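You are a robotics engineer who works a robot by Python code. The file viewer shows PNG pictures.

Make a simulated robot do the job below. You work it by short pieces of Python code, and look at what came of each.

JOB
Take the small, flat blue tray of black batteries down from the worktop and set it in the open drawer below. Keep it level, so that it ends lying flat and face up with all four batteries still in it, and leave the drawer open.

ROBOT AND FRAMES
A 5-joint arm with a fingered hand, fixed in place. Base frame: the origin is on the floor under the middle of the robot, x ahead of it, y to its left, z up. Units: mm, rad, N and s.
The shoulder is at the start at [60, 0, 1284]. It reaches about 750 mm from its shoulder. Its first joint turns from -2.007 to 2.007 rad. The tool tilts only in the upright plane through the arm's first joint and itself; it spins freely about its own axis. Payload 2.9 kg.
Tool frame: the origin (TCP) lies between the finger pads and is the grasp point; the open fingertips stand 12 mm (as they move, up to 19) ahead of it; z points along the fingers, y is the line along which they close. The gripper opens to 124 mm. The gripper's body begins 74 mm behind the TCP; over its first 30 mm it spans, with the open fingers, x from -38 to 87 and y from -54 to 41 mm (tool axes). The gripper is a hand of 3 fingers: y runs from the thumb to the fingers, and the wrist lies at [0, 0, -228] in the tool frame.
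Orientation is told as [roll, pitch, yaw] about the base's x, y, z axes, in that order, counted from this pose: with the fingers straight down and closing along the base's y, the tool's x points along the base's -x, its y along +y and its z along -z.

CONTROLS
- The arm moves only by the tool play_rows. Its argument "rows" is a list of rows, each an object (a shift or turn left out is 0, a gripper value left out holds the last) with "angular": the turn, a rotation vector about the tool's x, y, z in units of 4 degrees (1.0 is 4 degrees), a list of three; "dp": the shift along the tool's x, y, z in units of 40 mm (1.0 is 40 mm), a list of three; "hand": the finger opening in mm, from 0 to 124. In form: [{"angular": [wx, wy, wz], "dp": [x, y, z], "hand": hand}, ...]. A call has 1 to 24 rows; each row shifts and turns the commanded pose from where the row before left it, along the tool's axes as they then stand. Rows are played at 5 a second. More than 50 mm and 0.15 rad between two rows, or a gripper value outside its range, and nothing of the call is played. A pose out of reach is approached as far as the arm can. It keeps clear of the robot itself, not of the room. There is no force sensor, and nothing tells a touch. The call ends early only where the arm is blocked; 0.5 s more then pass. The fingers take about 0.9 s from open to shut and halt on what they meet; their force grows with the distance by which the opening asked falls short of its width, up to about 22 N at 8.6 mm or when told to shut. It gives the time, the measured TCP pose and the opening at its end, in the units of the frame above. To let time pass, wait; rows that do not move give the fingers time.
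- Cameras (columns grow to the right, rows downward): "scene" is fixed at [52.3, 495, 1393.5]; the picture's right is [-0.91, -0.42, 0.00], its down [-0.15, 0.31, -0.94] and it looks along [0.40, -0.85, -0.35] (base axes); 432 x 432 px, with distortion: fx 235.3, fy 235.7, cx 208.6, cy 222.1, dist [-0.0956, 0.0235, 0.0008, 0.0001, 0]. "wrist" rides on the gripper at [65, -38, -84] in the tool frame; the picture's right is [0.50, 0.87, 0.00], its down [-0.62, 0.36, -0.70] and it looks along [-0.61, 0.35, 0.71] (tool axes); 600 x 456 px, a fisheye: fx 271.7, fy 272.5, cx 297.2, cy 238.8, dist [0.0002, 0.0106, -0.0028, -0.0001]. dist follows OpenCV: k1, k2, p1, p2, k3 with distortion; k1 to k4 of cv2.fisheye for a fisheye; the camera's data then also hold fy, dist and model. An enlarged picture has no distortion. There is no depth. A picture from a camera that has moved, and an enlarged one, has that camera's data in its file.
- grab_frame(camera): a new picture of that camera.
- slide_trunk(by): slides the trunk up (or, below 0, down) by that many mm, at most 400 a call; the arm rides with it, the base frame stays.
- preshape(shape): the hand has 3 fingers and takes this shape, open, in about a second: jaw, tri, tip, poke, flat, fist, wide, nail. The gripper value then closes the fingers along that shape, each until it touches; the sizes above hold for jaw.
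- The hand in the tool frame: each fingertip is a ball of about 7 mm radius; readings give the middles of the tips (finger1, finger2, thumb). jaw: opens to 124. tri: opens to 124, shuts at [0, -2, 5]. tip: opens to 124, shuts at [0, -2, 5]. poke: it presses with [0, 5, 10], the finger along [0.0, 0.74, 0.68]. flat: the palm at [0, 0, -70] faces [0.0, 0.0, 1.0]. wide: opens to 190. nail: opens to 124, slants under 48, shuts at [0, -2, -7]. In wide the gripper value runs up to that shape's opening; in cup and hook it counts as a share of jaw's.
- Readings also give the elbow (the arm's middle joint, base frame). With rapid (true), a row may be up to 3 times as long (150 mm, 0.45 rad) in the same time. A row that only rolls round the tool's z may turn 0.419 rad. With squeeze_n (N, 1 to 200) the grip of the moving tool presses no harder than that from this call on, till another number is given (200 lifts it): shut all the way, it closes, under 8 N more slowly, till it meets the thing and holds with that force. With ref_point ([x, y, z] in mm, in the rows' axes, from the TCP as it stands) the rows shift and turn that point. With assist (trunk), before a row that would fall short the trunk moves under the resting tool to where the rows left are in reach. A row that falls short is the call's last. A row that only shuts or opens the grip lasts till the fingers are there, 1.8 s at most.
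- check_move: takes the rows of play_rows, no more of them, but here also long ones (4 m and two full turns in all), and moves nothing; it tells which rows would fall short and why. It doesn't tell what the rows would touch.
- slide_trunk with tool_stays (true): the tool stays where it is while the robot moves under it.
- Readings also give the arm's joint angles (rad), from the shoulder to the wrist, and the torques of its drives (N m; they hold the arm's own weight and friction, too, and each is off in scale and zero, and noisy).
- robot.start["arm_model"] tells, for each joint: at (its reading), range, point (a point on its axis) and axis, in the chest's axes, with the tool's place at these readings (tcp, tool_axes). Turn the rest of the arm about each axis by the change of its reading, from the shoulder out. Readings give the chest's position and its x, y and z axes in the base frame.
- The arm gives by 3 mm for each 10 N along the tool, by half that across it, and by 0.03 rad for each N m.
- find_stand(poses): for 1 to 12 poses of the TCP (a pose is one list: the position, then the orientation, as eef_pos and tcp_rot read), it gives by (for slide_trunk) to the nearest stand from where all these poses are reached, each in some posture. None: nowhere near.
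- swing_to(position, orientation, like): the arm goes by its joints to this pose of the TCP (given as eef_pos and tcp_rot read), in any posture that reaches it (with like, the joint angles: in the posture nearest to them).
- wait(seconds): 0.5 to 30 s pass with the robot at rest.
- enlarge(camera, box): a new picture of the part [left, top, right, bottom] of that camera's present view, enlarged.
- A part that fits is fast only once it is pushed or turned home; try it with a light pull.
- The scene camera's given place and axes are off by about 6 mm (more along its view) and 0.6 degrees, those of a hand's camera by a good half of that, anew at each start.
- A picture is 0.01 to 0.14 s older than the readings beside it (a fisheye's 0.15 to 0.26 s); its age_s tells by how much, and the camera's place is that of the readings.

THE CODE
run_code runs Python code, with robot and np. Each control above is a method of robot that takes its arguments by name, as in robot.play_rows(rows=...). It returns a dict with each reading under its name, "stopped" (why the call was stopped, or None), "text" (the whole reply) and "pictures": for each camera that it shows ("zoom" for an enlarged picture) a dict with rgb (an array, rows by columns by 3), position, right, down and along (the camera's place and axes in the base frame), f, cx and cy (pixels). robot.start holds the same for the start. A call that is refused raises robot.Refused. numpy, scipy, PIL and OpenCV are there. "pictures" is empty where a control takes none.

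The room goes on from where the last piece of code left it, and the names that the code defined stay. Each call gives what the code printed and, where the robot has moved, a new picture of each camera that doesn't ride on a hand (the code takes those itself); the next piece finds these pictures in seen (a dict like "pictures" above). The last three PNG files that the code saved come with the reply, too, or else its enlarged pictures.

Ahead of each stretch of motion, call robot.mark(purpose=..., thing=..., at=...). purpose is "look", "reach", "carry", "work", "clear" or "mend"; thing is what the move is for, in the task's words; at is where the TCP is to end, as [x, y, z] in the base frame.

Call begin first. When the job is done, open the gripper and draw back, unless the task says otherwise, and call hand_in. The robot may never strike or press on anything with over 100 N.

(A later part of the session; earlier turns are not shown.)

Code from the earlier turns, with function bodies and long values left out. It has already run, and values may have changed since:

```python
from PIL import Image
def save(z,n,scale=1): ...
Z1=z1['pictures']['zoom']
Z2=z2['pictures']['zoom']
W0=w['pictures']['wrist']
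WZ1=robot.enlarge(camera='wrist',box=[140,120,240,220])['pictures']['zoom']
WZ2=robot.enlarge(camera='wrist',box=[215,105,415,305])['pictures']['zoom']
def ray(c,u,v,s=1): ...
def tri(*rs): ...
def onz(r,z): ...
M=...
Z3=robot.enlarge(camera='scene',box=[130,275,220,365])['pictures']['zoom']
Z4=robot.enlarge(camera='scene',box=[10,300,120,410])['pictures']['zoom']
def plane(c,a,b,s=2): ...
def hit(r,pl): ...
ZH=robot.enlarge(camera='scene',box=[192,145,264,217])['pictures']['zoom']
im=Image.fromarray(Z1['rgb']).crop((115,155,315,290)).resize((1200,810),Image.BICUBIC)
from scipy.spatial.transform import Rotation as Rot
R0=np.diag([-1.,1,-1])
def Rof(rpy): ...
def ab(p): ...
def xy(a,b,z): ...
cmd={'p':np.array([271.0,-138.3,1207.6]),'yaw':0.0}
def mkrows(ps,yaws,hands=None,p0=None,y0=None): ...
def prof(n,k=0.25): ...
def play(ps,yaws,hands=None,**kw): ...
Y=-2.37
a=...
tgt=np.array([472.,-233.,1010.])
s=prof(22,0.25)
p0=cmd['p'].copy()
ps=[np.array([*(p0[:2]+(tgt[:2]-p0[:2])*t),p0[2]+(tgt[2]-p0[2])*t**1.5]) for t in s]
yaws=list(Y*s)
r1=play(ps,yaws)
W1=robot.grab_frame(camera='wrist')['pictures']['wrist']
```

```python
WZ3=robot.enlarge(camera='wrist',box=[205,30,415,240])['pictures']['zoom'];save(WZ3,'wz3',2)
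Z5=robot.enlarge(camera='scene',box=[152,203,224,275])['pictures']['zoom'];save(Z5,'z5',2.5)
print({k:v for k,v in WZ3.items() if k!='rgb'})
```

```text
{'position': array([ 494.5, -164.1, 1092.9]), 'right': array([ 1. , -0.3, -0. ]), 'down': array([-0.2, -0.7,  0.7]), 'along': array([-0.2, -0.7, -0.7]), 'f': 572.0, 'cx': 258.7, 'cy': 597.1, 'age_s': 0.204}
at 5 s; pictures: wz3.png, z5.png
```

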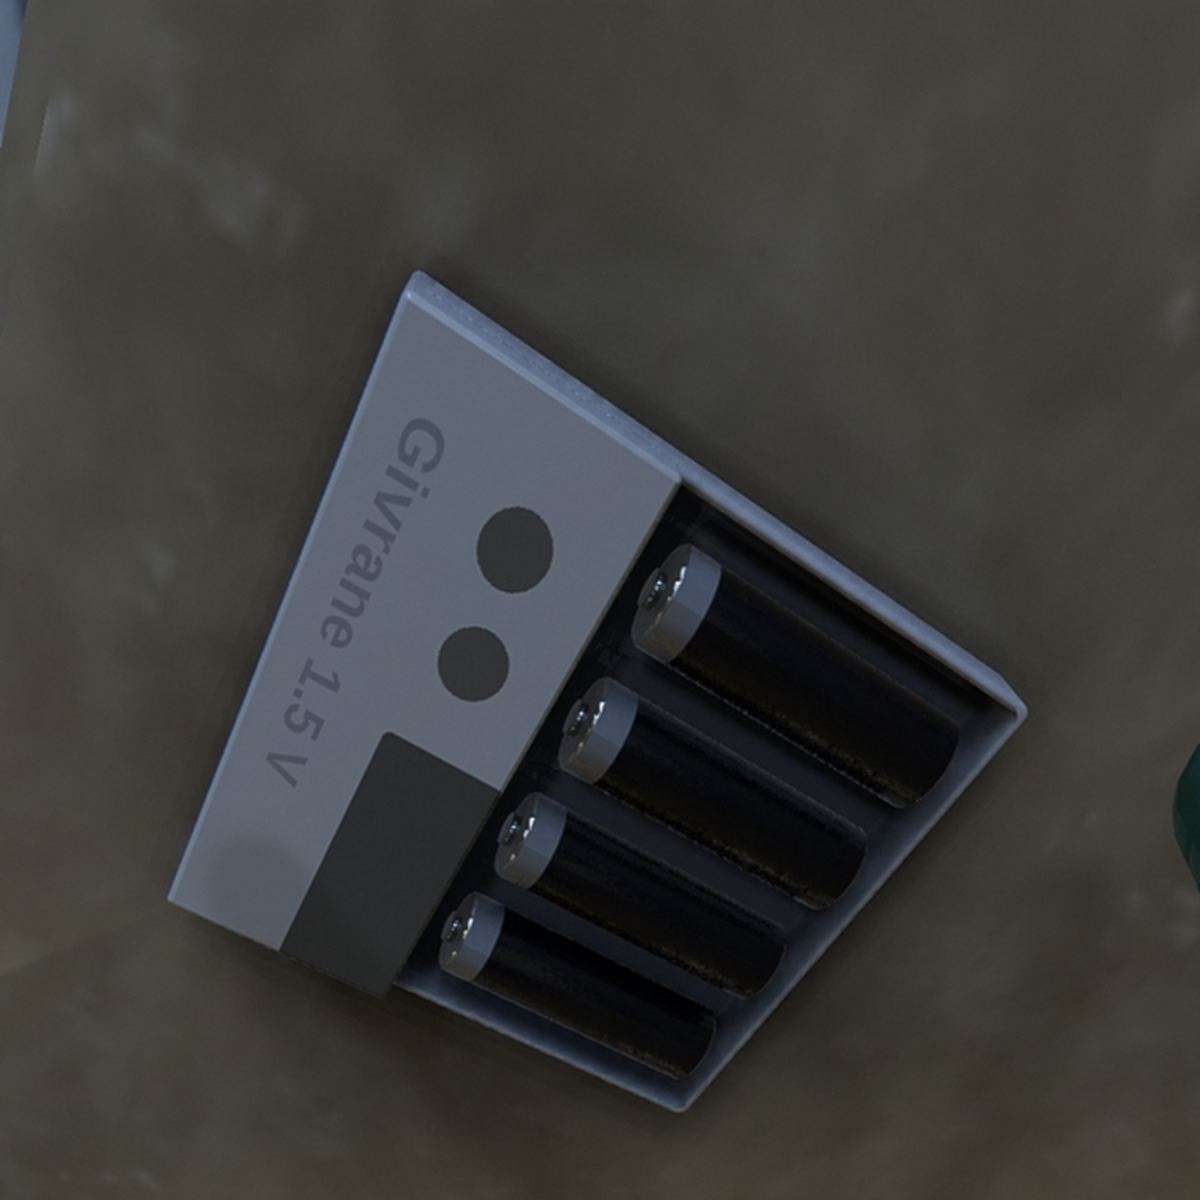

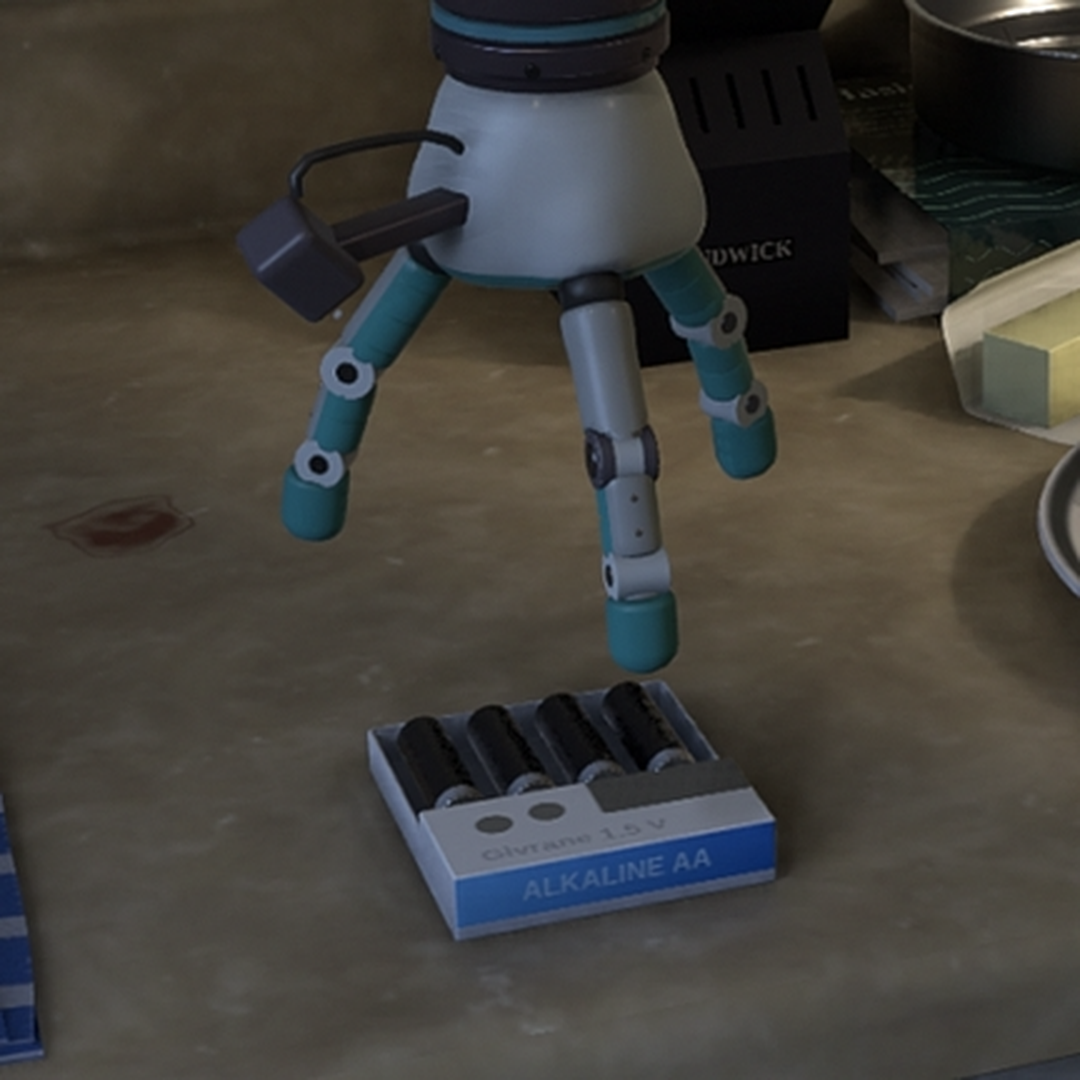

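```python
from scipy.optimize import least_squares
np.set_printoptions(precision=2,suppress=True)
poses=[(np.array(robot.start['eef_pos']),Rof(robot.start['tcp_rot'])),(np.array(r1['eef_pos']),Rof(r1['tcp_rot']))]
# obs: (name, cam, kind, pose idx, u, v, scale, sigma px (in scaled image))
obs=[]
for k,(a,b) in M.items():
    obs+= [(k,Z1,'s',0,*a,2,1.5),(k,WZ1,'w',0,*b,2,2.5)]
obs+=[('BRt',Z1,'s',0,494,339,2,1.5)]
for k,v in {'FLt':(403,291),'FRt':(167,899),'FLb':(417,268),'BLt':(1029,712),'BRt':(683,1114),'lidBL':(683,479),'lidBR':(383,997),'patch':(386,731),'c1':(473.5,664),'c2':(515,549)}.items():
    obs.append((k,WZ3,'w',1,*v,2,2.5))
for k,(c,a,b) in {'RtO':(Z3,(669,482),(941,291)),'RtI':(Z3,(652,455),(889,305)),'RbO':(Z3,(675,768),(860,146)),'LtO':(Z4,(94,570),(974,1117)),'LtI':(Z4,(112,528),(946,1121))}.items():
    obs+=[(k,c,'s',0,*a,2,5),(k,WZ2,'w',0,*b,2,4)]
obs+=[('stain',Z1,'s',0,65,216,2,5),('stain',W1,'w',1,1071,408,2,3)]
hobs=[('t1',Z5,'s',1,312,516,2.5,3),('t2',Z5,'s',1,745,453,2.5,3),('t3',Z5,'s',1,643,644,2.5,3),
('t1',ZH,'s',0,840,937,2.5,4),('t2',ZH,'s',0,244,867,2.5,4),('t3',ZH,'s',0,700,776,2.5,4),
('d1-',Z5,'s',1,318,464,2.5,1.5),('m1-',Z5,'s',1,347,373,2.5,1.5),('d3+',Z5,'s',1,609,574,2.5,2),('d2+',Z5,'s',1,752,403,2.5,2),('m2+',Z5,'s',1,729,321,2.5,2),
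('d1+',ZH,'s',0,800,846,2.5,1.5),('m1+',ZH,'s',0,768,692,2.5,1.5),('d2-',ZH,'s',0,268,786,2.5,1.5),('m2-',ZH,'s',0,318,649,2.5,1.5),
('d1-',W1,'w',1,926,339,2,1.5),('m1-',W1,'w',1,950,468,2,1.5),('d3+',W1,'w',1,279,336,2,1.5)]
ang={'1':np.radians(30),'2':np.radians(150),'3':np.radians(270)}
def hp(n,h):
    t=ang[n[1]];er=np.array([np.cos(t),np.sin(t),0]);et=np.array([-np.sin(t),np.cos(t),0])
    if n[0]=='t': return er*68.6+[0,0,5]
    r,w_,z=h[:3] if n[0]=='d' else h[3:]
    return er*r+et*w_*(1 if n[2]=='+' else -1)+[0,0,z]
def fit(obs,hobs,poses):
    names=sorted({o[0] for o in obs})
    rays=[ray(o[1],o[4],o[5],o[6]) for o in obs+hobs]
    X0=np.array([tri(*[r for r,o in zip(rays,obs) if o[0]==n])[0] for n in names])
    NP=len(poses)
    def un(x): return x[:6],x[6:12],x[12:18],x[18:18+6*NP].reshape(NP,6),x[18+6*NP:].reshape(-1,3)
    def tp(x,i):
        dp=un(x)[3][i];p,R=poses[i];return p+dp[:3],Rot.from_rotvec(dp[3:]/1000).as_matrix()@R
    def cr(x,r,kind,i):
        s,w_,h,dp,X=un(x);o,d=r
        if kind=='s': return o+s[:3],Rot.from_rotvec(s[3:]/1000).apply(d)
        p,R=poses[i];p2,R2=tp(x,i)
        return p2+R2@(R.T@(o-p)+w_[:3]),R2@Rot.from_rotvec(w_[3:]/1000).apply(R.T@d)
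    def res(x):
        s,w_,h,dp,X=un(x);out=[]
        for j,(o,r) in enumerate(zip(obs+hobs,rays)):
            oo,d=cr(x,r,o[2],o[3])
            if j<len(obs): q=X[names.index(o[0])]
            else: p2,R2=tp(x,o[3]);q=p2+R2@hp(o[0],h)
            v=q-oo;v/=np.linalg.norm(v)
            out+=list(np.cross(v,d)*o[1]['f']*o[6]/o[7])
        out+=list(s[:3]/5)+list(s[3:]/7)+list(w_[:3]/2.2)+list(w_[3:]/4)
        for k in dp: out+=list(k[:3]/1.5)+list(k[3:]/3)
        g=lambda n:X[names.index(n)]
        for n in ('FRt','lidBL','lidBR','patch','c1','c2'): out.append((g(n)[2]-g('FLt')[2])/0.4)
        out.append((g('FLb')[2]-g('FRb')[2])/0.4);out.append((g('BLt')[2]-g('BRt')[2])/0.4);out.append((g('stain')[2]-g('FLb')[2])/0.6)
        out+=list((g('FLb')-g('FLt'))[:2]/0.4)
        return np.array(out)
    x0=np.r_[np.zeros(12),66,8,-12,58,9,-36,np.zeros(6*NP),X0.ravel()]
    so=least_squares(res,x0,loss='soft_l1')
    x=so.x;s,w_,h,dp,X=un(x)
    print('cost',so.cost,'scene',s,'wrist',w_,'h',h,'\n',dp)
    rr=res(x)[:3*len(rays)].reshape(-1,3);print([(o[0],o[2],o[3],round(float(np.linalg.norm(e)),1)) for o,e in zip(obs+hobs,rr) if np.linalg.norm(e)>1.5])
    return dict(zip(names,X)),(lambda r,k,i:cr(x,r,k,i)),(lambda i:tp(x,i)),x
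PX,cr,tp,xx=fit(obs,hobs,poses)
p2,R2=tp(1)
for n,q in PX.items(): print(n,q,'ab',ab(q),'tool',R2.T@(q-p2))
```

```text
cost 10.764686585256044 scene [ 2.68 -0.84 -3.89  7.75 -0.1  -3.57] wrist [ 0.43 -0.38 -0.37  5.38  1.27 -0.35] h [ 65.16   6.97 -13.06  55.63   7.69 -39.76] 
 [[ 1.1  -1.1  -0.37 -1.86 -0.23 -0.36]
 [-1.62  1.26  0.7   0.97 -0.18  1.14]]
[('t1', 's', 1, 1.8)]
BLt [ 545.36 -244.75  927.5 ] ab [ 212.56 -558.7   927.5 ] tool [44.81 56.9  82.87]
BRt [ 484.34 -306.09  927.5 ] ab [ 126.04 -558.92  927.5 ] tool [-41.7   58.04  82.98]
FLb [ 475.47 -174.76  916.11] ab [ 212.63 -459.78  916.11] tool [ 43.84 -42.01  94.22]
FLt [ 475.41 -174.82  933.74] ab [ 212.55 -459.78  933.74] tool [ 43.74 -42.01  76.59]
FRb [ 414.39 -235.84  916.18] ab [ 126.25 -459.78  916.18] tool [-42.54 -41.09  94.25]
FRt [ 414.34 -235.75  933.84] ab [ 126.28 -459.68  933.84] tool [-42.53 -41.18  76.59]
LtI [630.36 346.52 868.28] ab [ 690.76 -200.7   868.28] tool [ 519.23 -306.2   141.37]
LtO [620.38 356.92 867.8 ] ab [ 691.06 -186.29  867.8 ] tool [ 519.38 -320.61  141.84]
RbO [297.11  32.46 745.42] ab [ 233.04 -187.14  745.42] tool [  61.54 -314.93  264.78]
RtI [307.8   23.62 868.31] ab [ 234.35 -200.94  868.31] tool [  62.85 -301.09  141.89]
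RtO [296.27  33.34 870.48] ab [ 233.07 -185.92  870.48] tool [  61.41 -316.1   139.71]
c1 [ 471.15 -214.91  933.82] ab [ 181.19 -485.12  933.82] tool [ 12.65 -16.33  76.56]
c2 [ 480.34 -203.03  933.78] ab [ 196.09 -483.22  933.78] tool [ 27.53 -18.39  76.58]
lidBL [ 502.   -200.94  933.68] ab [ 212.88 -497.05  933.68] tool [44.47 -4.74 76.66]
lidBR [ 440.29 -262.34  933.46] ab [ 125.83 -496.83  933.46] tool [-42.59  -4.03  76.99]
patch [ 456.95 -220.21  933.95] ab [ 167.4  -478.83  933.95] tool [ -1.21 -22.48  76.44]
stain [ 703.61 -347.66  916.14] ab [ 251.69 -743.36  916.14] tool [ 85.92 241.13  94.26]
at 5 s; pictures: none, as the robot has not moved
```

```python
Rc=Rof([0,0,cmd['yaw']]);p0=cmd['p'].copy();y0=cmd['yaw']
d=Rc@np.array([1.2,11.0,77.3])
robot.mark(purpose='reach',thing='blue tray of batteries',at=[float(v) for v in p0+d])
s=prof(8,0.45);sl=np.minimum(1,s*1.6)
ps=[p0+np.array([d[0]*l,d[1]*l,d[2]*t]) for t,l in zip(s,sl)]
r2=play(ps,list(y0+0.01*sl));print(cmd)
W2=robot.grab_frame(camera='wrist')['pictures']['wrist'];save(W2,'w2',2)
Z6=robot.enlarge(camera='scene',box=[152,210,224,282])['pictures']['zoom'];save(Z6,'z6',2.5)
```

```text
time: 7.7
eef_pos: [481.3, -242.2, 931.8]
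tcp_rot: [-0.003, -0.003, -2.36]
finger_gap: 124.1
shape: jaw
fingertips: [[59.1, 34.3, 4.9], [-59.0, 33.7, 5.1], [-0.4, -69.1, 4.9]]
joint angles: [0.522, 1.447, 0.0, 0.859, 0.0, 0.838, 0.267]
joint torques: [0.03, -14.26, -0.2, -2.58, -0.06, -0.06, -0.02]
elbow: [314.2, -144.0, 1290.6]
joints allow a turn about the tool's z of: [2.618, -3.142]
trunk travel left (down, up): [-825.0, 165.0]
chest position: [1.2, -0.8, 1283.3]
chest axes: [[1.0, 0.0, -0.0011], [0.0, 1.0, 0.0], [0.0011, 0.0, 1.0]]
{'p': array([ 480.53, -240.05,  932.7 ]), 'yaw': np.float64(-2.3600000000000003)}
at 8 s; pictures: scene, w2.png, z6.png
```

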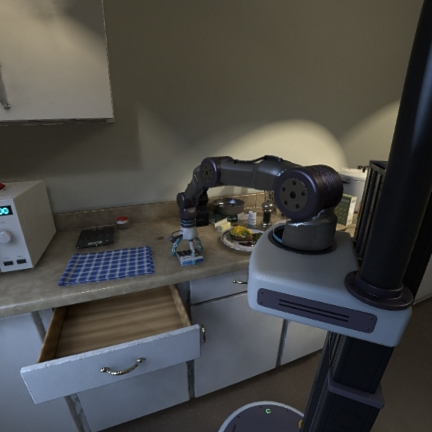

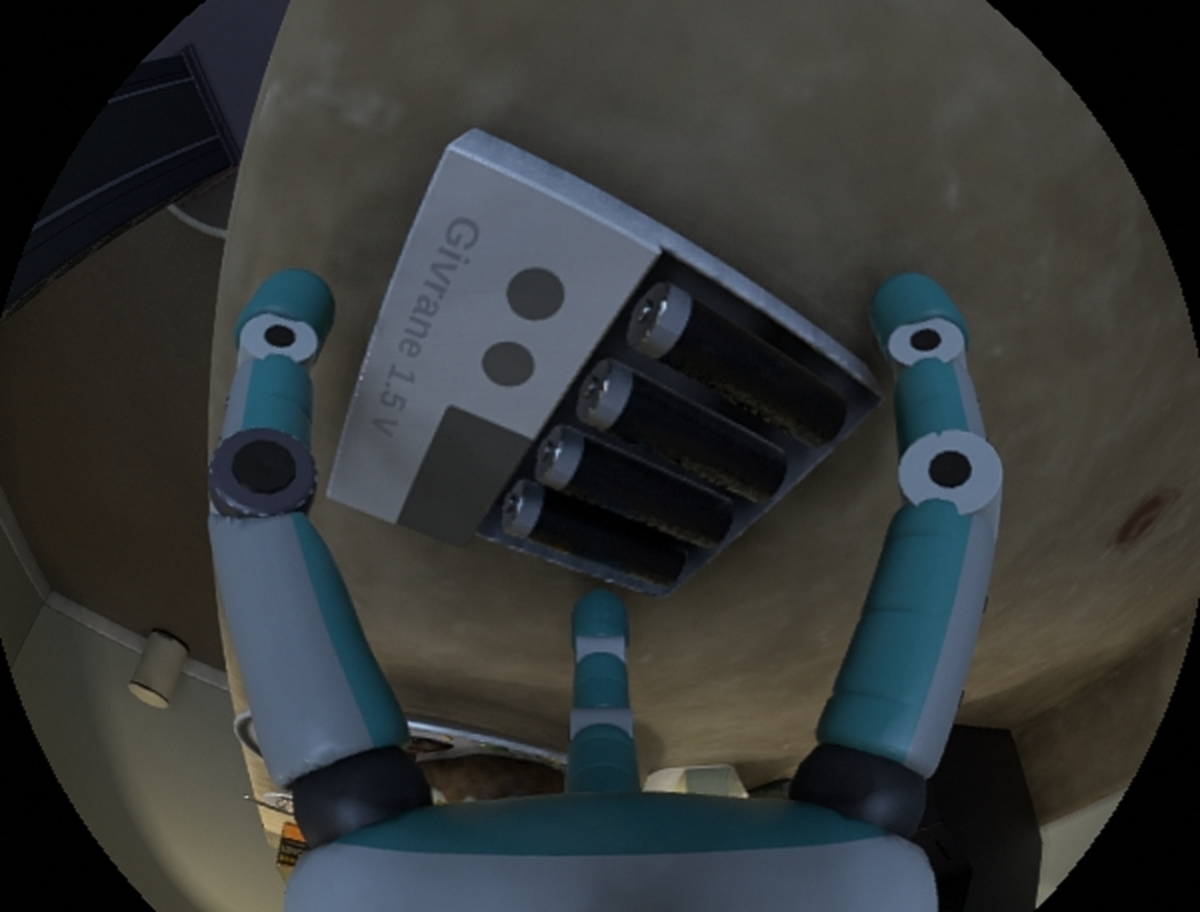

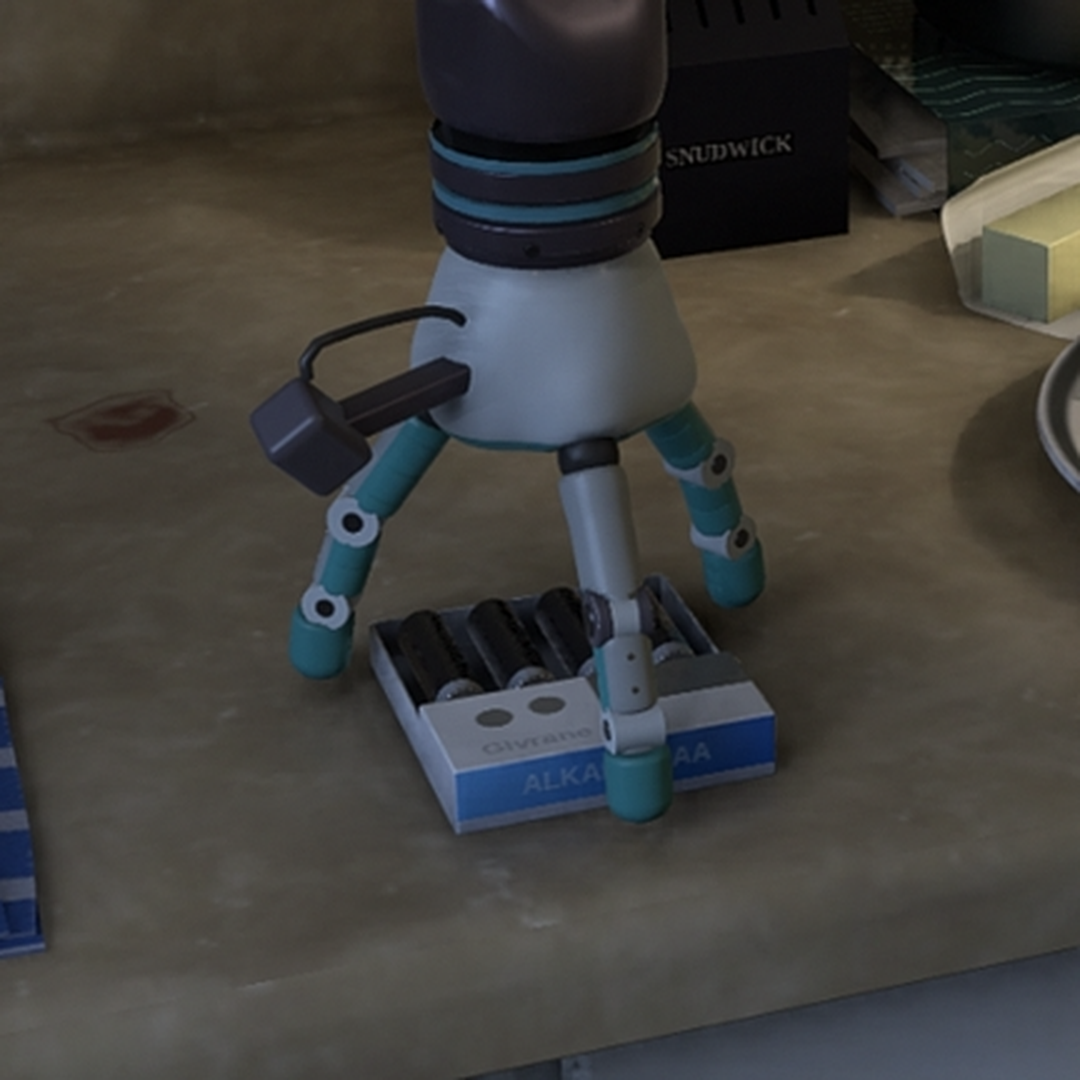

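```python
poses.append((np.array(r2['eef_pos']),Rof(r2['tcp_rot'])))
for k,v in {'FLt':(447,147),'FRt':(327,496),'FLb':(474,127),'BLt':(883,398),'BRt':(671,596),'lidBL':(662,249),'patch':(450,404),'c1':(508,364),'c2':(535.5,293.5)}.items():
    obs.append((k,W2,'w',2,*v,2,1.2))
obs.append(('stain',W2,'w',2,1143,517,2,3))
hobs+=[('d1-',Z6,'s',2,324,608,2.5,1.5),('m1-',Z6,'s',2,352,522,2.5,1.5),('d3+',Z6,'s',2,607,730,2.5,2),('d2+',Z6,'s',2,741,538,2.5,2),('m2+',Z6,'s',2,718,463,2.5,2),
('t1',Z6,'s',2,319,654,2.5,3),('t2',Z6,'s',2,735,583,2.5,3),('t3',Z6,'s',2,639,794,2.5,3)]
PX,cr,tp,xx=fit(obs,hobs,poses)
p2,R2=tp(2)
for n,q in PX.items(): print(n,q,'ab',ab(q),'tool',R2.T@(q-p2))
# drawer floor with the corrected cameras
def cplane(c,k,i,a,b,s=2):
    o,d1=cr(ray(c,*a,s),k,i);_,d2=cr(ray(c,*b,s),k,i);n=np.cross(d1,d2);return o,n/np.linalg.norm(n)
pl=cplane(Z4,'s',0,(368,450),(460,150))
print('floor L',[ab(hit(cr(ray(WZ2,*u,2),'w',0),pl)) for u in ((482,1006),(878,940))])
pl=cplane(Z3,'s',0,(597,465),(443,85))
print('wall R',[ab(hit(cr(ray(WZ2,*u,2),'w',0),pl)) for u in ((255,470),(850,325))])
for z in (870,880,890): print(z,[ab(onz(cr(ray(WZ2,*u,2),'w',0),z)) for u in ((50,0),(528,1118))],[ab(onz(cr(ray(Z2,*u,2),'s',0),z)) for u in ((0,384),(863,203))])
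```

```text
cost 21.295350196197045 scene [ 3.33 -1.5  -4.32  7.92  0.18 -3.72] wrist [ 0.24 -0.46 -0.4   4.15  1.54 -0.5 ] h [ 65.1    6.85 -13.05  55.53   7.52 -39.77] 
 [[ 1.49 -1.39 -0.86 -2.71  0.21 -1.01]
 [-1.47  1.21  0.28  0.97 -0.6   0.93]
 [-0.26  0.21  0.89 -0.3   0.3   0.79]]
[('BRt', 'w', 1, 2.2), ('BRt', 'w', 2, 2.6), ('t1', 's', 1, 1.7), ('t1', 's', 2, 1.7)]
BLt [ 545.4  -245.36  926.79] ab [ 212.17 -559.15  926.79] tool [43.3  47.78  5.61]
BRt [ 485.44 -307.11  926.57] ab [ 126.1  -560.41  926.57] tool [-42.76  49.3    6.11]
FLb [ 475.89 -174.91  915.48] ab [ 212.82 -460.18  915.48] tool [ 43.69 -51.16  17.21]
FLt [ 475.56 -175.12  933.38] ab [ 212.44 -460.1   933.38] tool [ 43.26 -51.29  -0.68]
FRb [ 414.66 -236.1   915.61] ab [ 126.26 -460.16  915.61] tool [-42.87 -50.92  17.38]
FRt [ 414.54 -236.03  933.51] ab [ 126.22 -460.02  933.51] tool [-42.97 -51.11  -0.52]
LtI [630.63 345.93 867.95] ab [ 690.53 -201.31  867.95] tool [ 520.78 -311.33   63.89]
LtO [620.66 356.32 867.49] ab [ 690.83 -186.91  867.49] tool [ 521.04 -325.73   64.4 ]
RbO [297.34  32.24 745.35] ab [ 233.05 -187.46  745.35] tool [  63.68 -323.43  188.09]
RtI [308.09  23.36 868.13] ab [ 234.38 -201.34  868.13] tool [  64.63 -309.93   65.27]
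RtO [296.58  33.08 870.31] ab [ 233.11 -186.32  870.31] tool [  63.31 -324.94   63.14]
c1 [ 471.24 -215.1   933.48] ab [ 181.12 -485.31  933.48] tool [ 12.01 -25.98  -0.76]
c2 [ 480.5  -203.22  933.39] ab [ 196.06 -483.46  933.39] tool [ 26.94 -27.88  -0.71]
lidBL [ 502.36 -200.96  933.19] ab [ 213.12 -497.32  933.19] tool [ 44.04 -14.07  -0.61]
lidBR [ 440.45 -262.54  933.09] ab [ 125.8  -497.09  933.09] tool [-43.27 -14.04  -0.21]
patch [ 457.02 -220.35  933.62] ab [ 167.35 -478.97  933.62] tool [ -1.78 -32.29  -0.83]
stain [ 704.13 -348.83  915.51] ab [ 251.24 -744.56  915.51] tool [ 82.97 233.1   16.2 ]
floor L [array([ 663.  , -445.98,  763.65]), array([ 664.16, -213.99,  761.82])]
wall R [array([ 248.22, -417.16,  848.53]), array([ 247.2 , -211.05,  850.15])]
870 [array([  91.67, -411.29,  870.  ]), array([ 629.3 , -411.62,  870.  ])] [array([ 806.46, -423.12,  870.  ]), array([  43.37, -418.02,  870.  ])]
880 [array([  89.96, -407.96,  880.  ]), array([ 614.8 , -408.28,  880.  ])] [array([ 798.41, -409.  ,  880.  ]), array([  50.01, -404.  ,  880.  ])]
890 [array([  88.25, -404.63,  890.  ]), array([ 600.31, -404.94,  890.  ])] [array([ 790.35, -394.89,  890.  ]), array([  56.66, -389.99,  890.  ])]
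at 8 s; pictures: none, as the robot has not moved
```

```python
p0=cmd['p'].copy();y0=cmd['yaw']
robot.mark(purpose='reach',thing='blue tray of batteries',at=[float(v) for v in p0+[0,0,-0.8]])
ps=[p0+[0,0,-0.8]]*6
r3=play(ps,[y0]*6,[116,109,103,96,None,None],squeeze_n=10)
W3=robot.grab_frame(camera='wrist')['pictures']['wrist'];save(W3,'w3',2)
Z7=robot.enlarge(camera='scene',box=[152,210,224,282])['pictures']['zoom'];save(Z7,'z7',2.5)
```

```text
time: 10.2
eef_pos: [479.0, -242.5, 930.9]
tcp_rot: [-0.003, -0.003, -2.36]
finger_gap: 99.7
shape: jaw
fingertips: [[48.0, 27.7, 6.2], [-47.8, 28.6, 6.0], [-0.8, -52.5, 4.8]]
joint angles: [0.524, 1.443, 0.0, 0.871, 0.0, 0.829, 0.265]
joint torques: [-0.11, -14.08, -0.06, -2.87, -0.04, -0.03, 0.01]
elbow: [316.8, -147.1, 1288.0]
joints allow a turn about the tool's z of: [2.618, -3.142]
trunk travel left (down, up): [-825.0, 165.0]
chest position: [1.2, -0.8, 1283.3]
chest axes: [[1.0, 0.0, -0.0011], [0.0, 1.0, 0.0], [0.0011, 0.0, 1.0]]
at 10 s; pictures: scene, w3.png, z7.png
```

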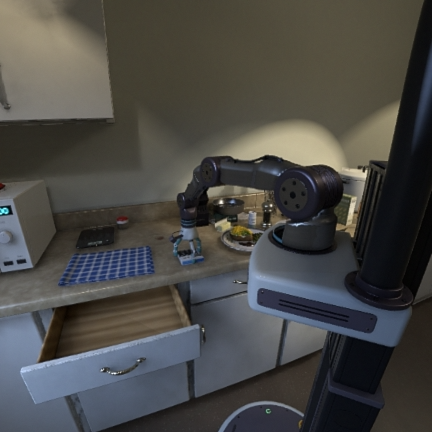

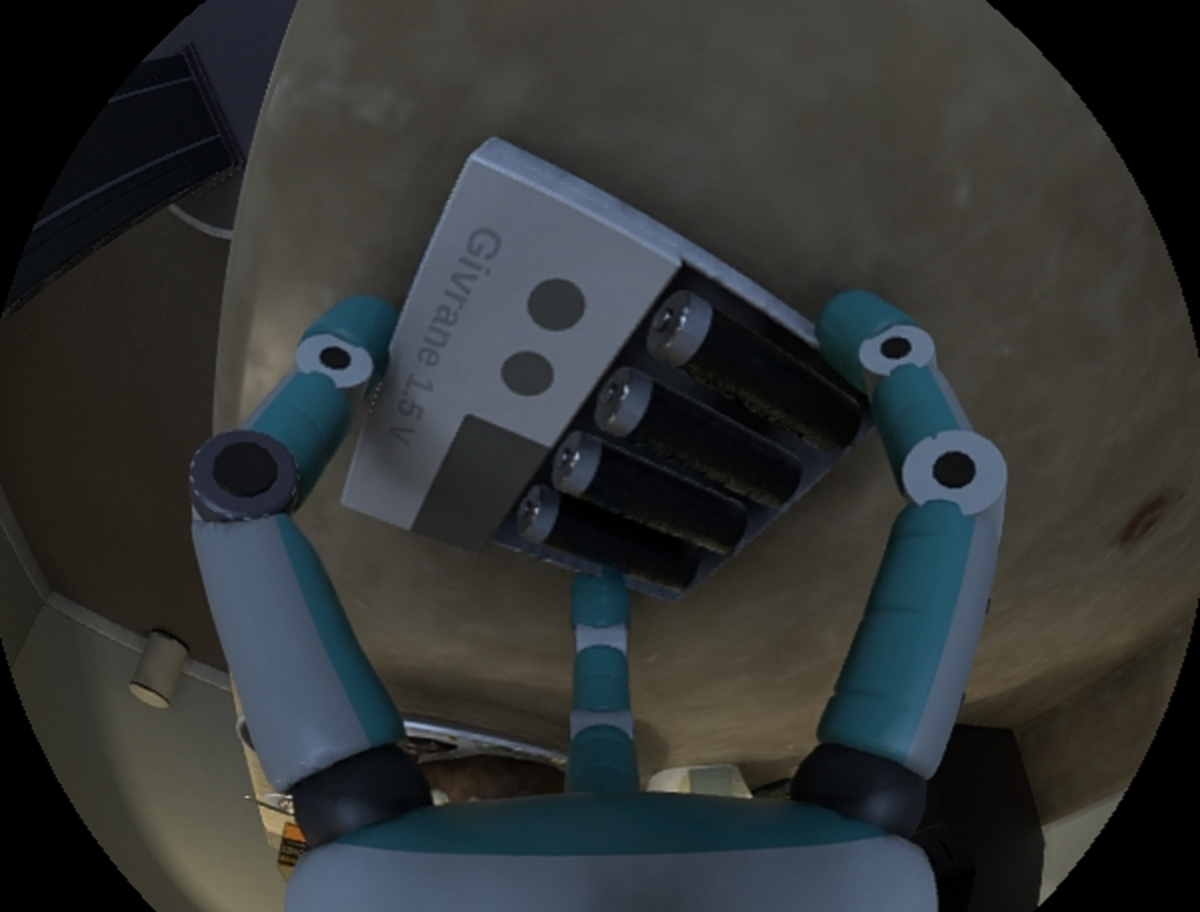

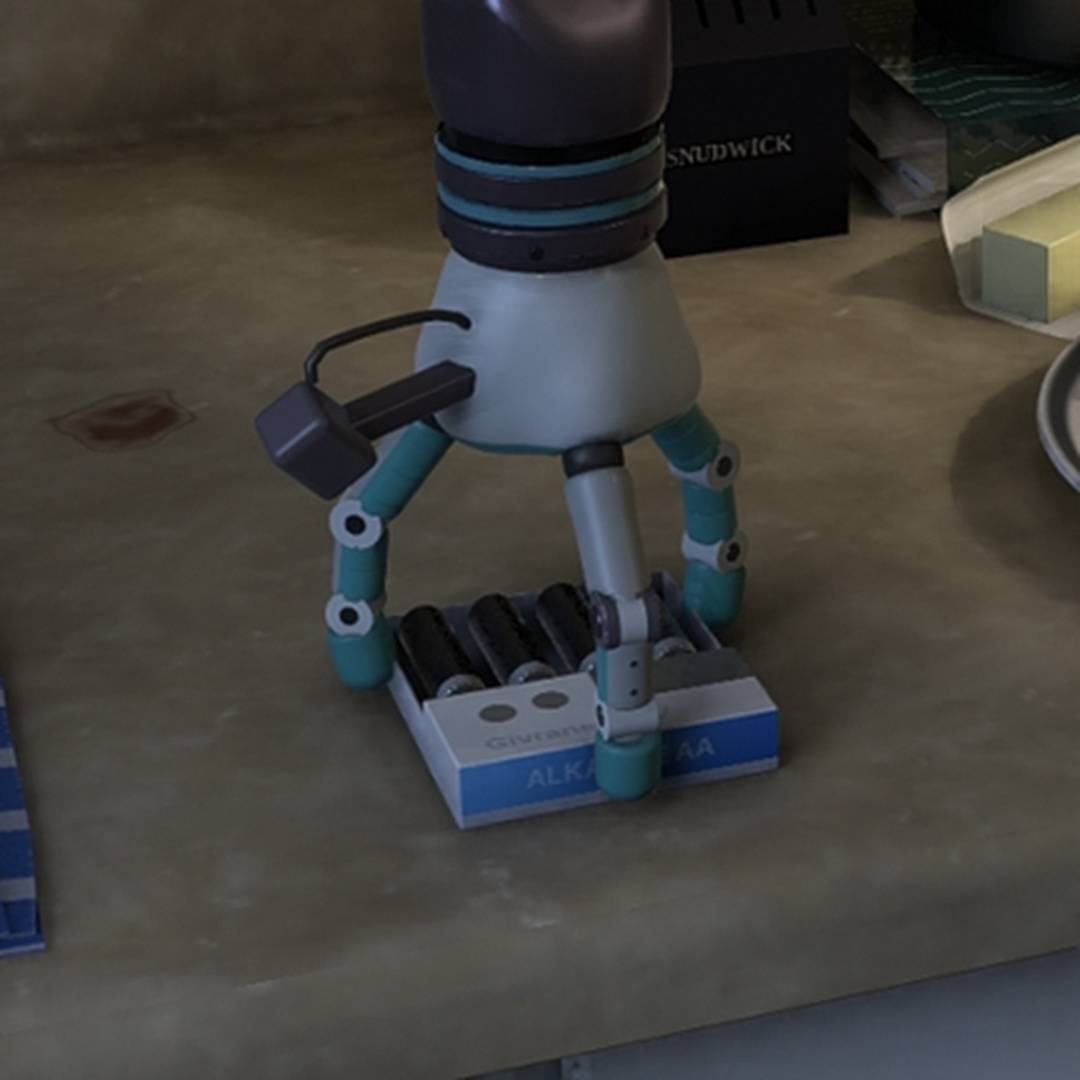

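```python
def bright(z,n,s=1.5,g=0.6):
    a=(255*(z['rgb']/255.)**g).astype(np.uint8);im=Image.fromarray(a);im.resize((int(im.width*s),int(im.height*s)),Image.LANCZOS).save(n+'.png')
A=robot.enlarge(camera='wrist',box=[375,125,475,225])['pictures']['zoom'];bright(A,'a')
B=robot.enlarge(camera='wrist',box=[250,240,350,340])['pictures']['zoom'];bright(B,'b')
C=robot.enlarge(camera='wrist',box=[150,55,450,320])['pictures']['zoom'];bright(C,'c',2,0.8);print(C['rgb'].shape)
```

```text
(600, 600, 3)
at 10 s; pictures: a.png, b.png, c.png
```

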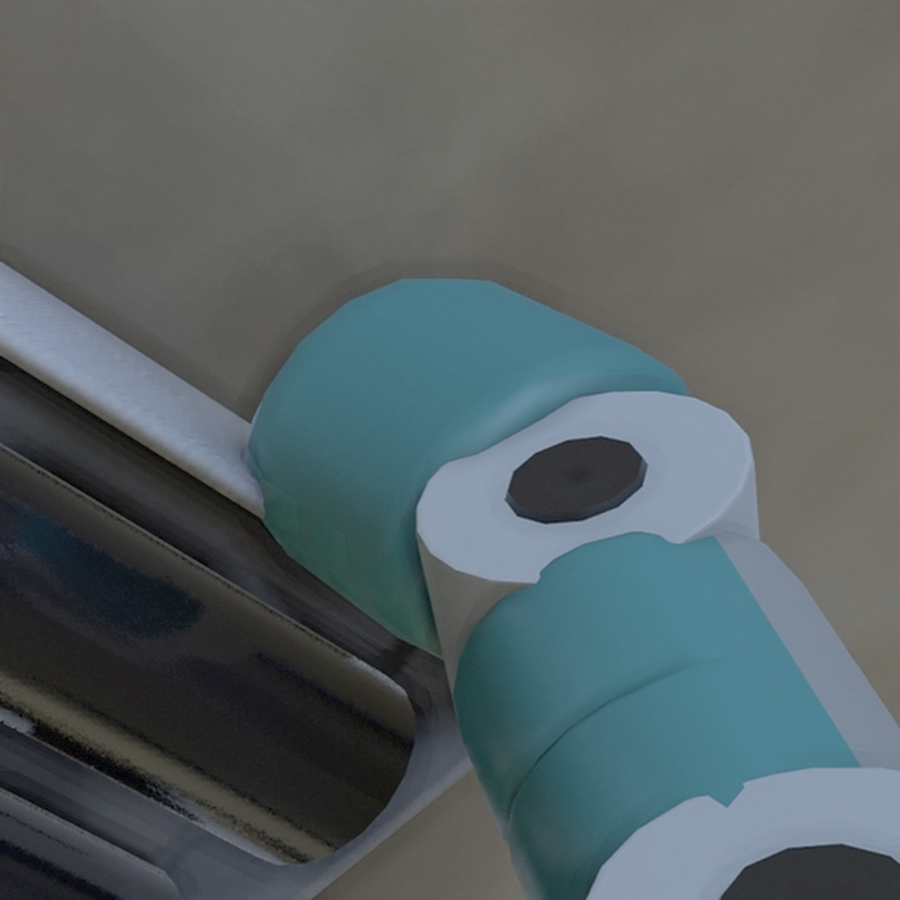

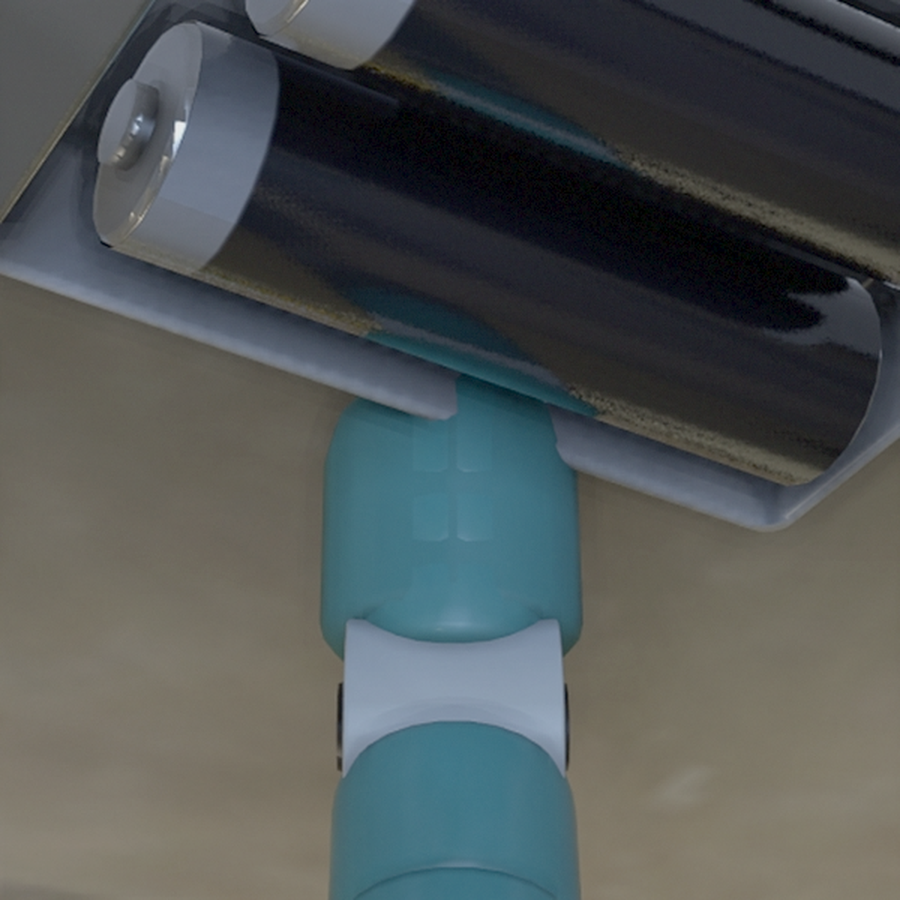

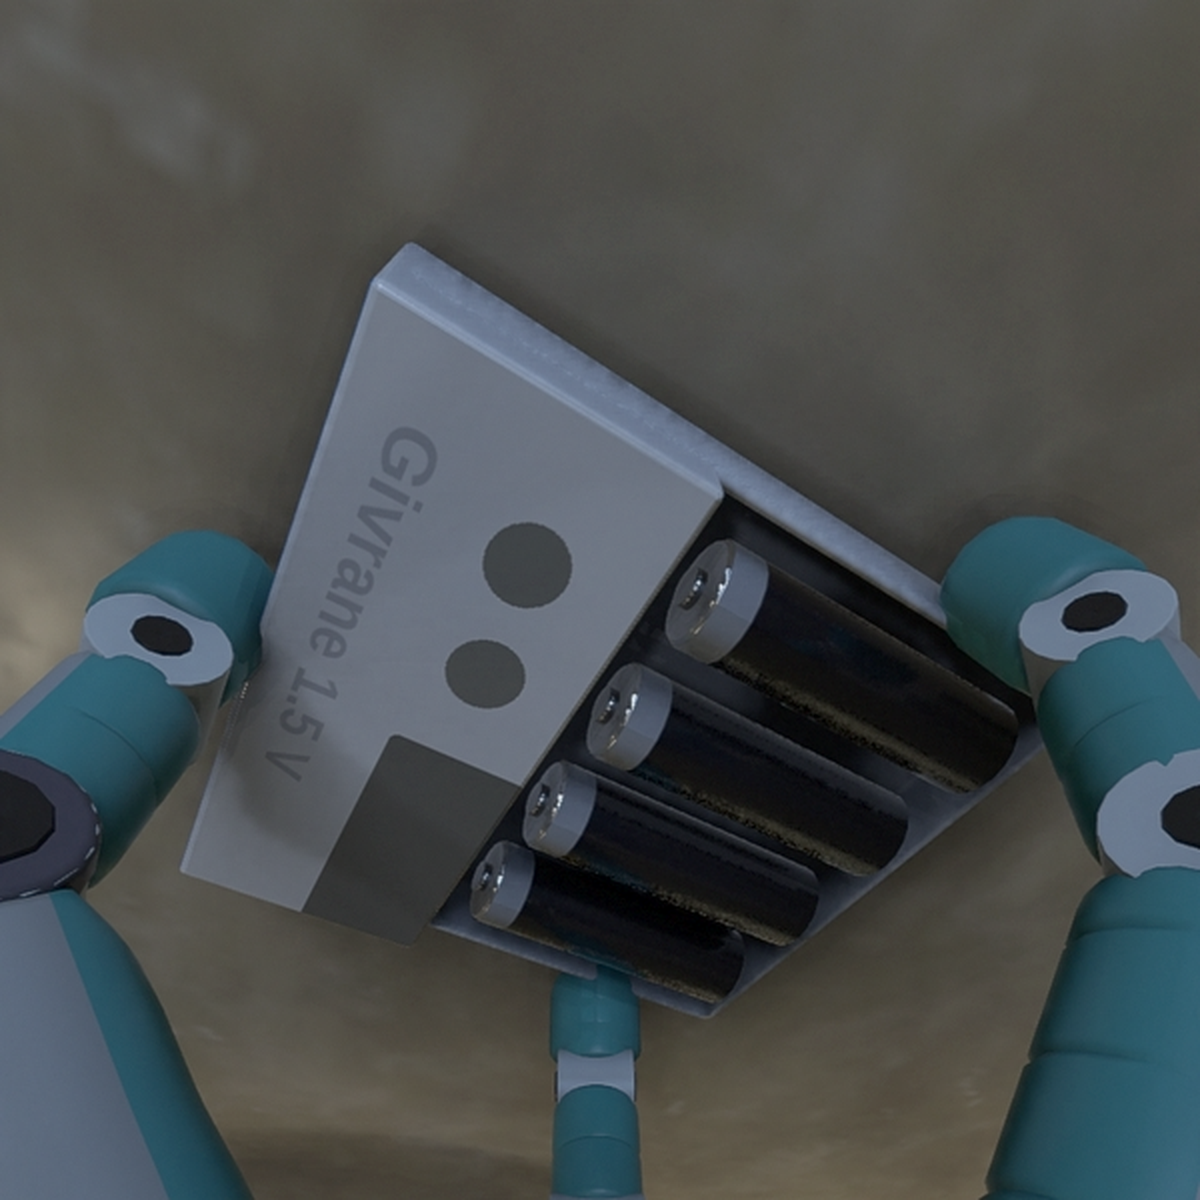

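```python
p0=cmd['p'].copy();y0=cmd['yaw']
robot.mark(purpose='carry',thing='blue tray of batteries',at=[float(v) for v in xy(360,-321,779)])
s=prof(6,0.5)
r4=play([p0+[0,0,22*t] for t in s],[y0]*6)
C2=robot.enlarge(camera='wrist',box=[150,55,450,320])['pictures']['zoom'];bright(C2,'c',2,0.8)
Z8=robot.enlarge(camera='scene',box=[152,210,224,282])['pictures']['zoom'];save(Z8,'z8',2.5)
```

```text
time: 11.9
eef_pos: [481.3, -241.3, 953.5]
tcp_rot: [-0.003, -0.003, -2.36]
finger_gap: 99.6
shape: jaw
fingertips: [[48.0, 27.7, 6.2], [-47.8, 28.6, 6.0], [-0.5, -53.5, 6.0]]
joint angles: [0.522, 1.379, 0.0, 0.92, 0.0, 0.845, 0.265]
joint torques: [-0.26, -13.86, -0.1, -3.1, -0.08, 0.06, 0.01]
elbow: [312.1, -147.9, 1308.1]
joints allow a turn about the tool's z of: [2.618, -3.142]
trunk travel left (down, up): [-825.0, 165.0]
chest position: [1.3, -0.9, 1283.3]
chest axes: [[1.0, 0.0, -0.0012], [0.0, 1.0, 0.0], [0.0012, 0.0, 1.0]]
at 12 s; pictures: scene, c.png, z8.png
```

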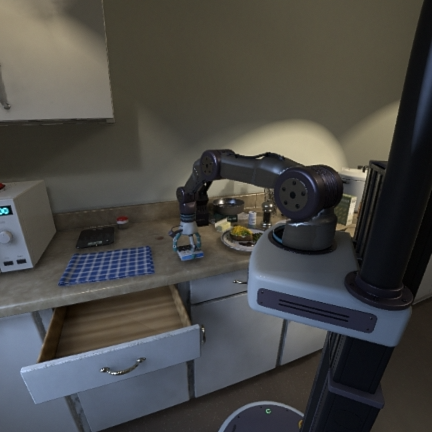

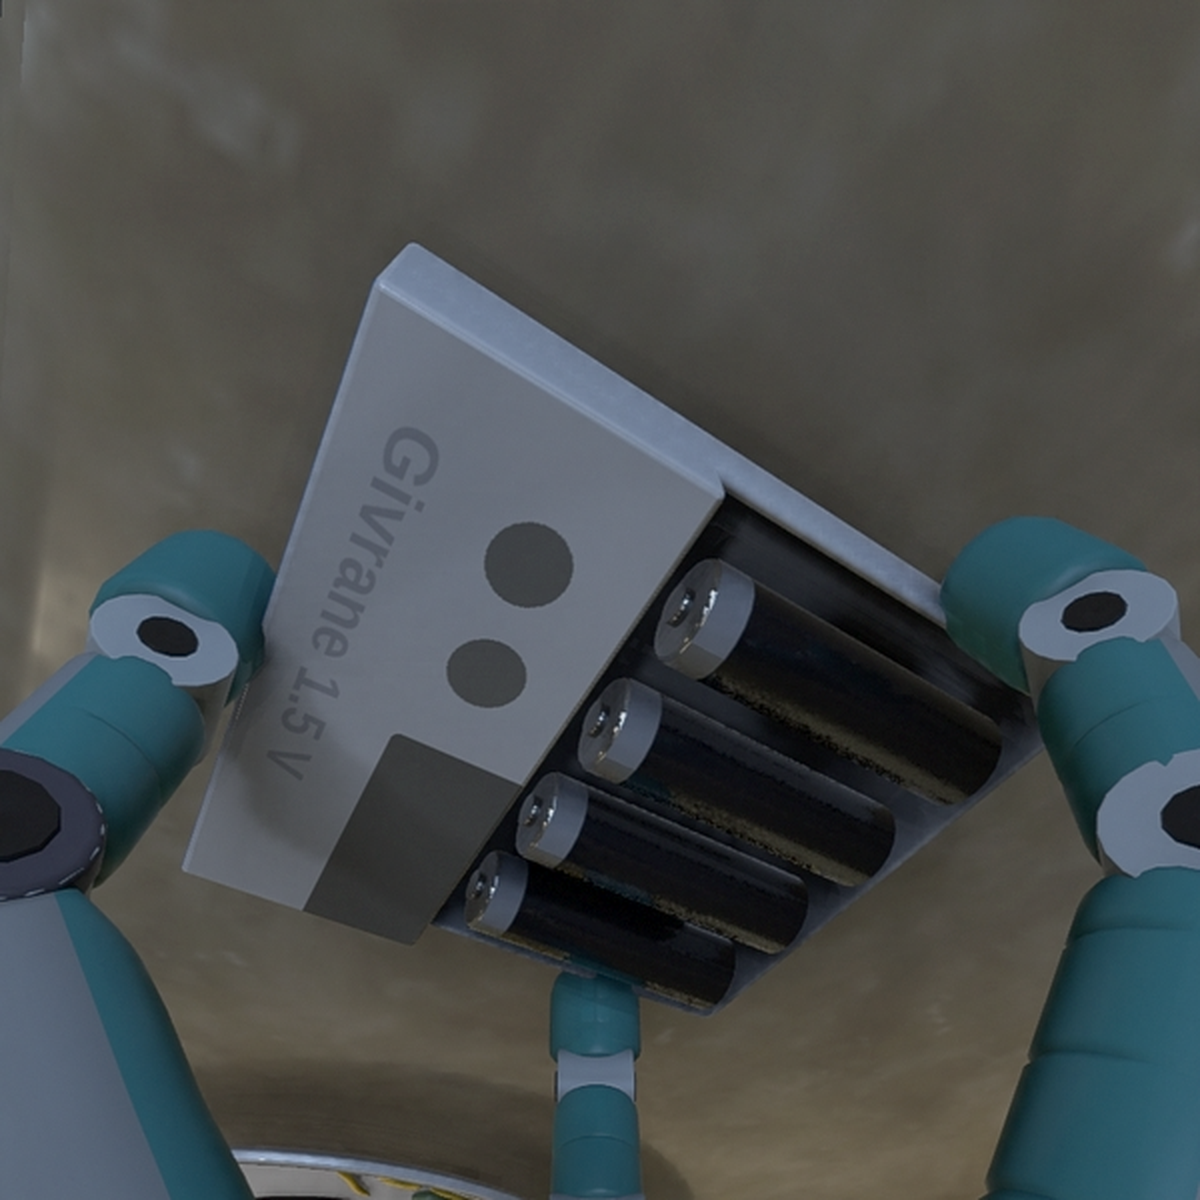

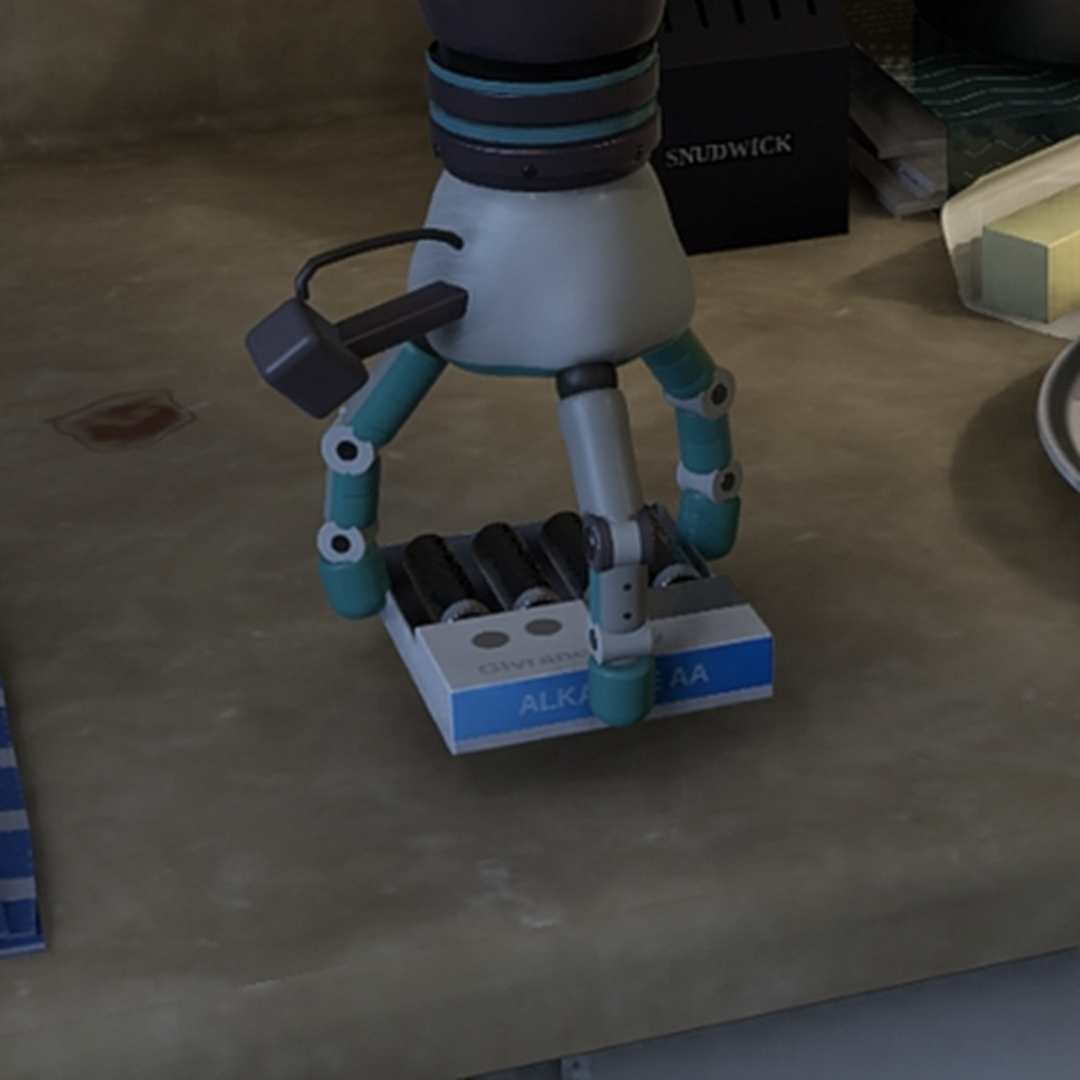

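```python
q0=ab(cmd['p']);y0=cmd['yaw'];N=24
sb=np.r_[prof(15,0.45),np.ones(N-15)];sa=np.r_[prof(18,0.45),np.ones(N-18)]
up=np.r_[prof(6,0.5),np.ones(N-6)];dn=np.r_[np.zeros(12),prof(12,0.45)]
Q=np.c_[q0[0]+(360-q0[0])*sa,q0[1]+(-320-q0[1])*sb,q0[2]+10*up+(815-q0[2]-10)*dn]
print(Q[9:18])
ps=[xy(*q) for q in Q]
c=robot.check_move(rows=mkrows(ps,[y0]*N));print(c['text'])
assert 'every row is in reach' in c['text']
robot.mark(purpose='carry',thing='blue tray of batteries',at=[float(v) for v in xy(360,-320,779)])
r5=play(ps,[y0]*N)
W5=robot.grab_frame(camera='wrist')['pictures']['wrist'];bright(W5,'w5',2,0.7)
Z9=robot.enlarge(camera='scene',box=[90,255,210,375])['pictures']['zoom'];save(Z9,'z9',2.5)
```

```text
[[ 280.68 -368.74  963.9 ]
 [ 296.24 -352.51  963.9 ]
 [ 311.15 -338.88  963.9 ]
 [ 324.86 -328.58  961.24]
 [ 336.86 -322.18  953.47]
 [ 346.69 -320.    941.24]
 [ 353.99 -320.    925.59]
 [ 358.48 -320.    907.84]
 [ 360.   -320.    889.45]]
every row is in reach
fingertips at the last pose, as now bent (base frame): [[535.0, 41.0, 809.0], [467.0, -27.0, 809.0], [444.0, 64.0, 809.0]]
time: 17.2
eef_pos: [479.4, 28.5, 815.0]
tcp_rot: [-0.001, -0.005, -2.36]
finger_gap: 99.0
shape: jaw
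fingertips: [[48.0, 27.7, 6.2], [-47.8, 28.6, 6.0], [-0.2, -52.8, 5.2]]
joint angles: [-0.065, 1.634, 0.0, 1.049, 0.0, 0.461, 0.853]
joint torques: [-0.53, -13.77, 0.04, -1.84, -0.06, -0.06, 0.02]
elbow: [348.3, 22.5, 1231.5]
joints allow a turn about the tool's z of: [2.094, -3.84]
trunk travel left (down, up): [-825.0, 165.0]
chest position: [1.5, 1.7, 1283.1]
chest axes: [[1.0, 0.0, -0.0013], [0.0, 1.0, -0.0012], [0.0013, 0.0012, 1.0]]
at 17 s; pictures: scene, w5.png, z9.png
```

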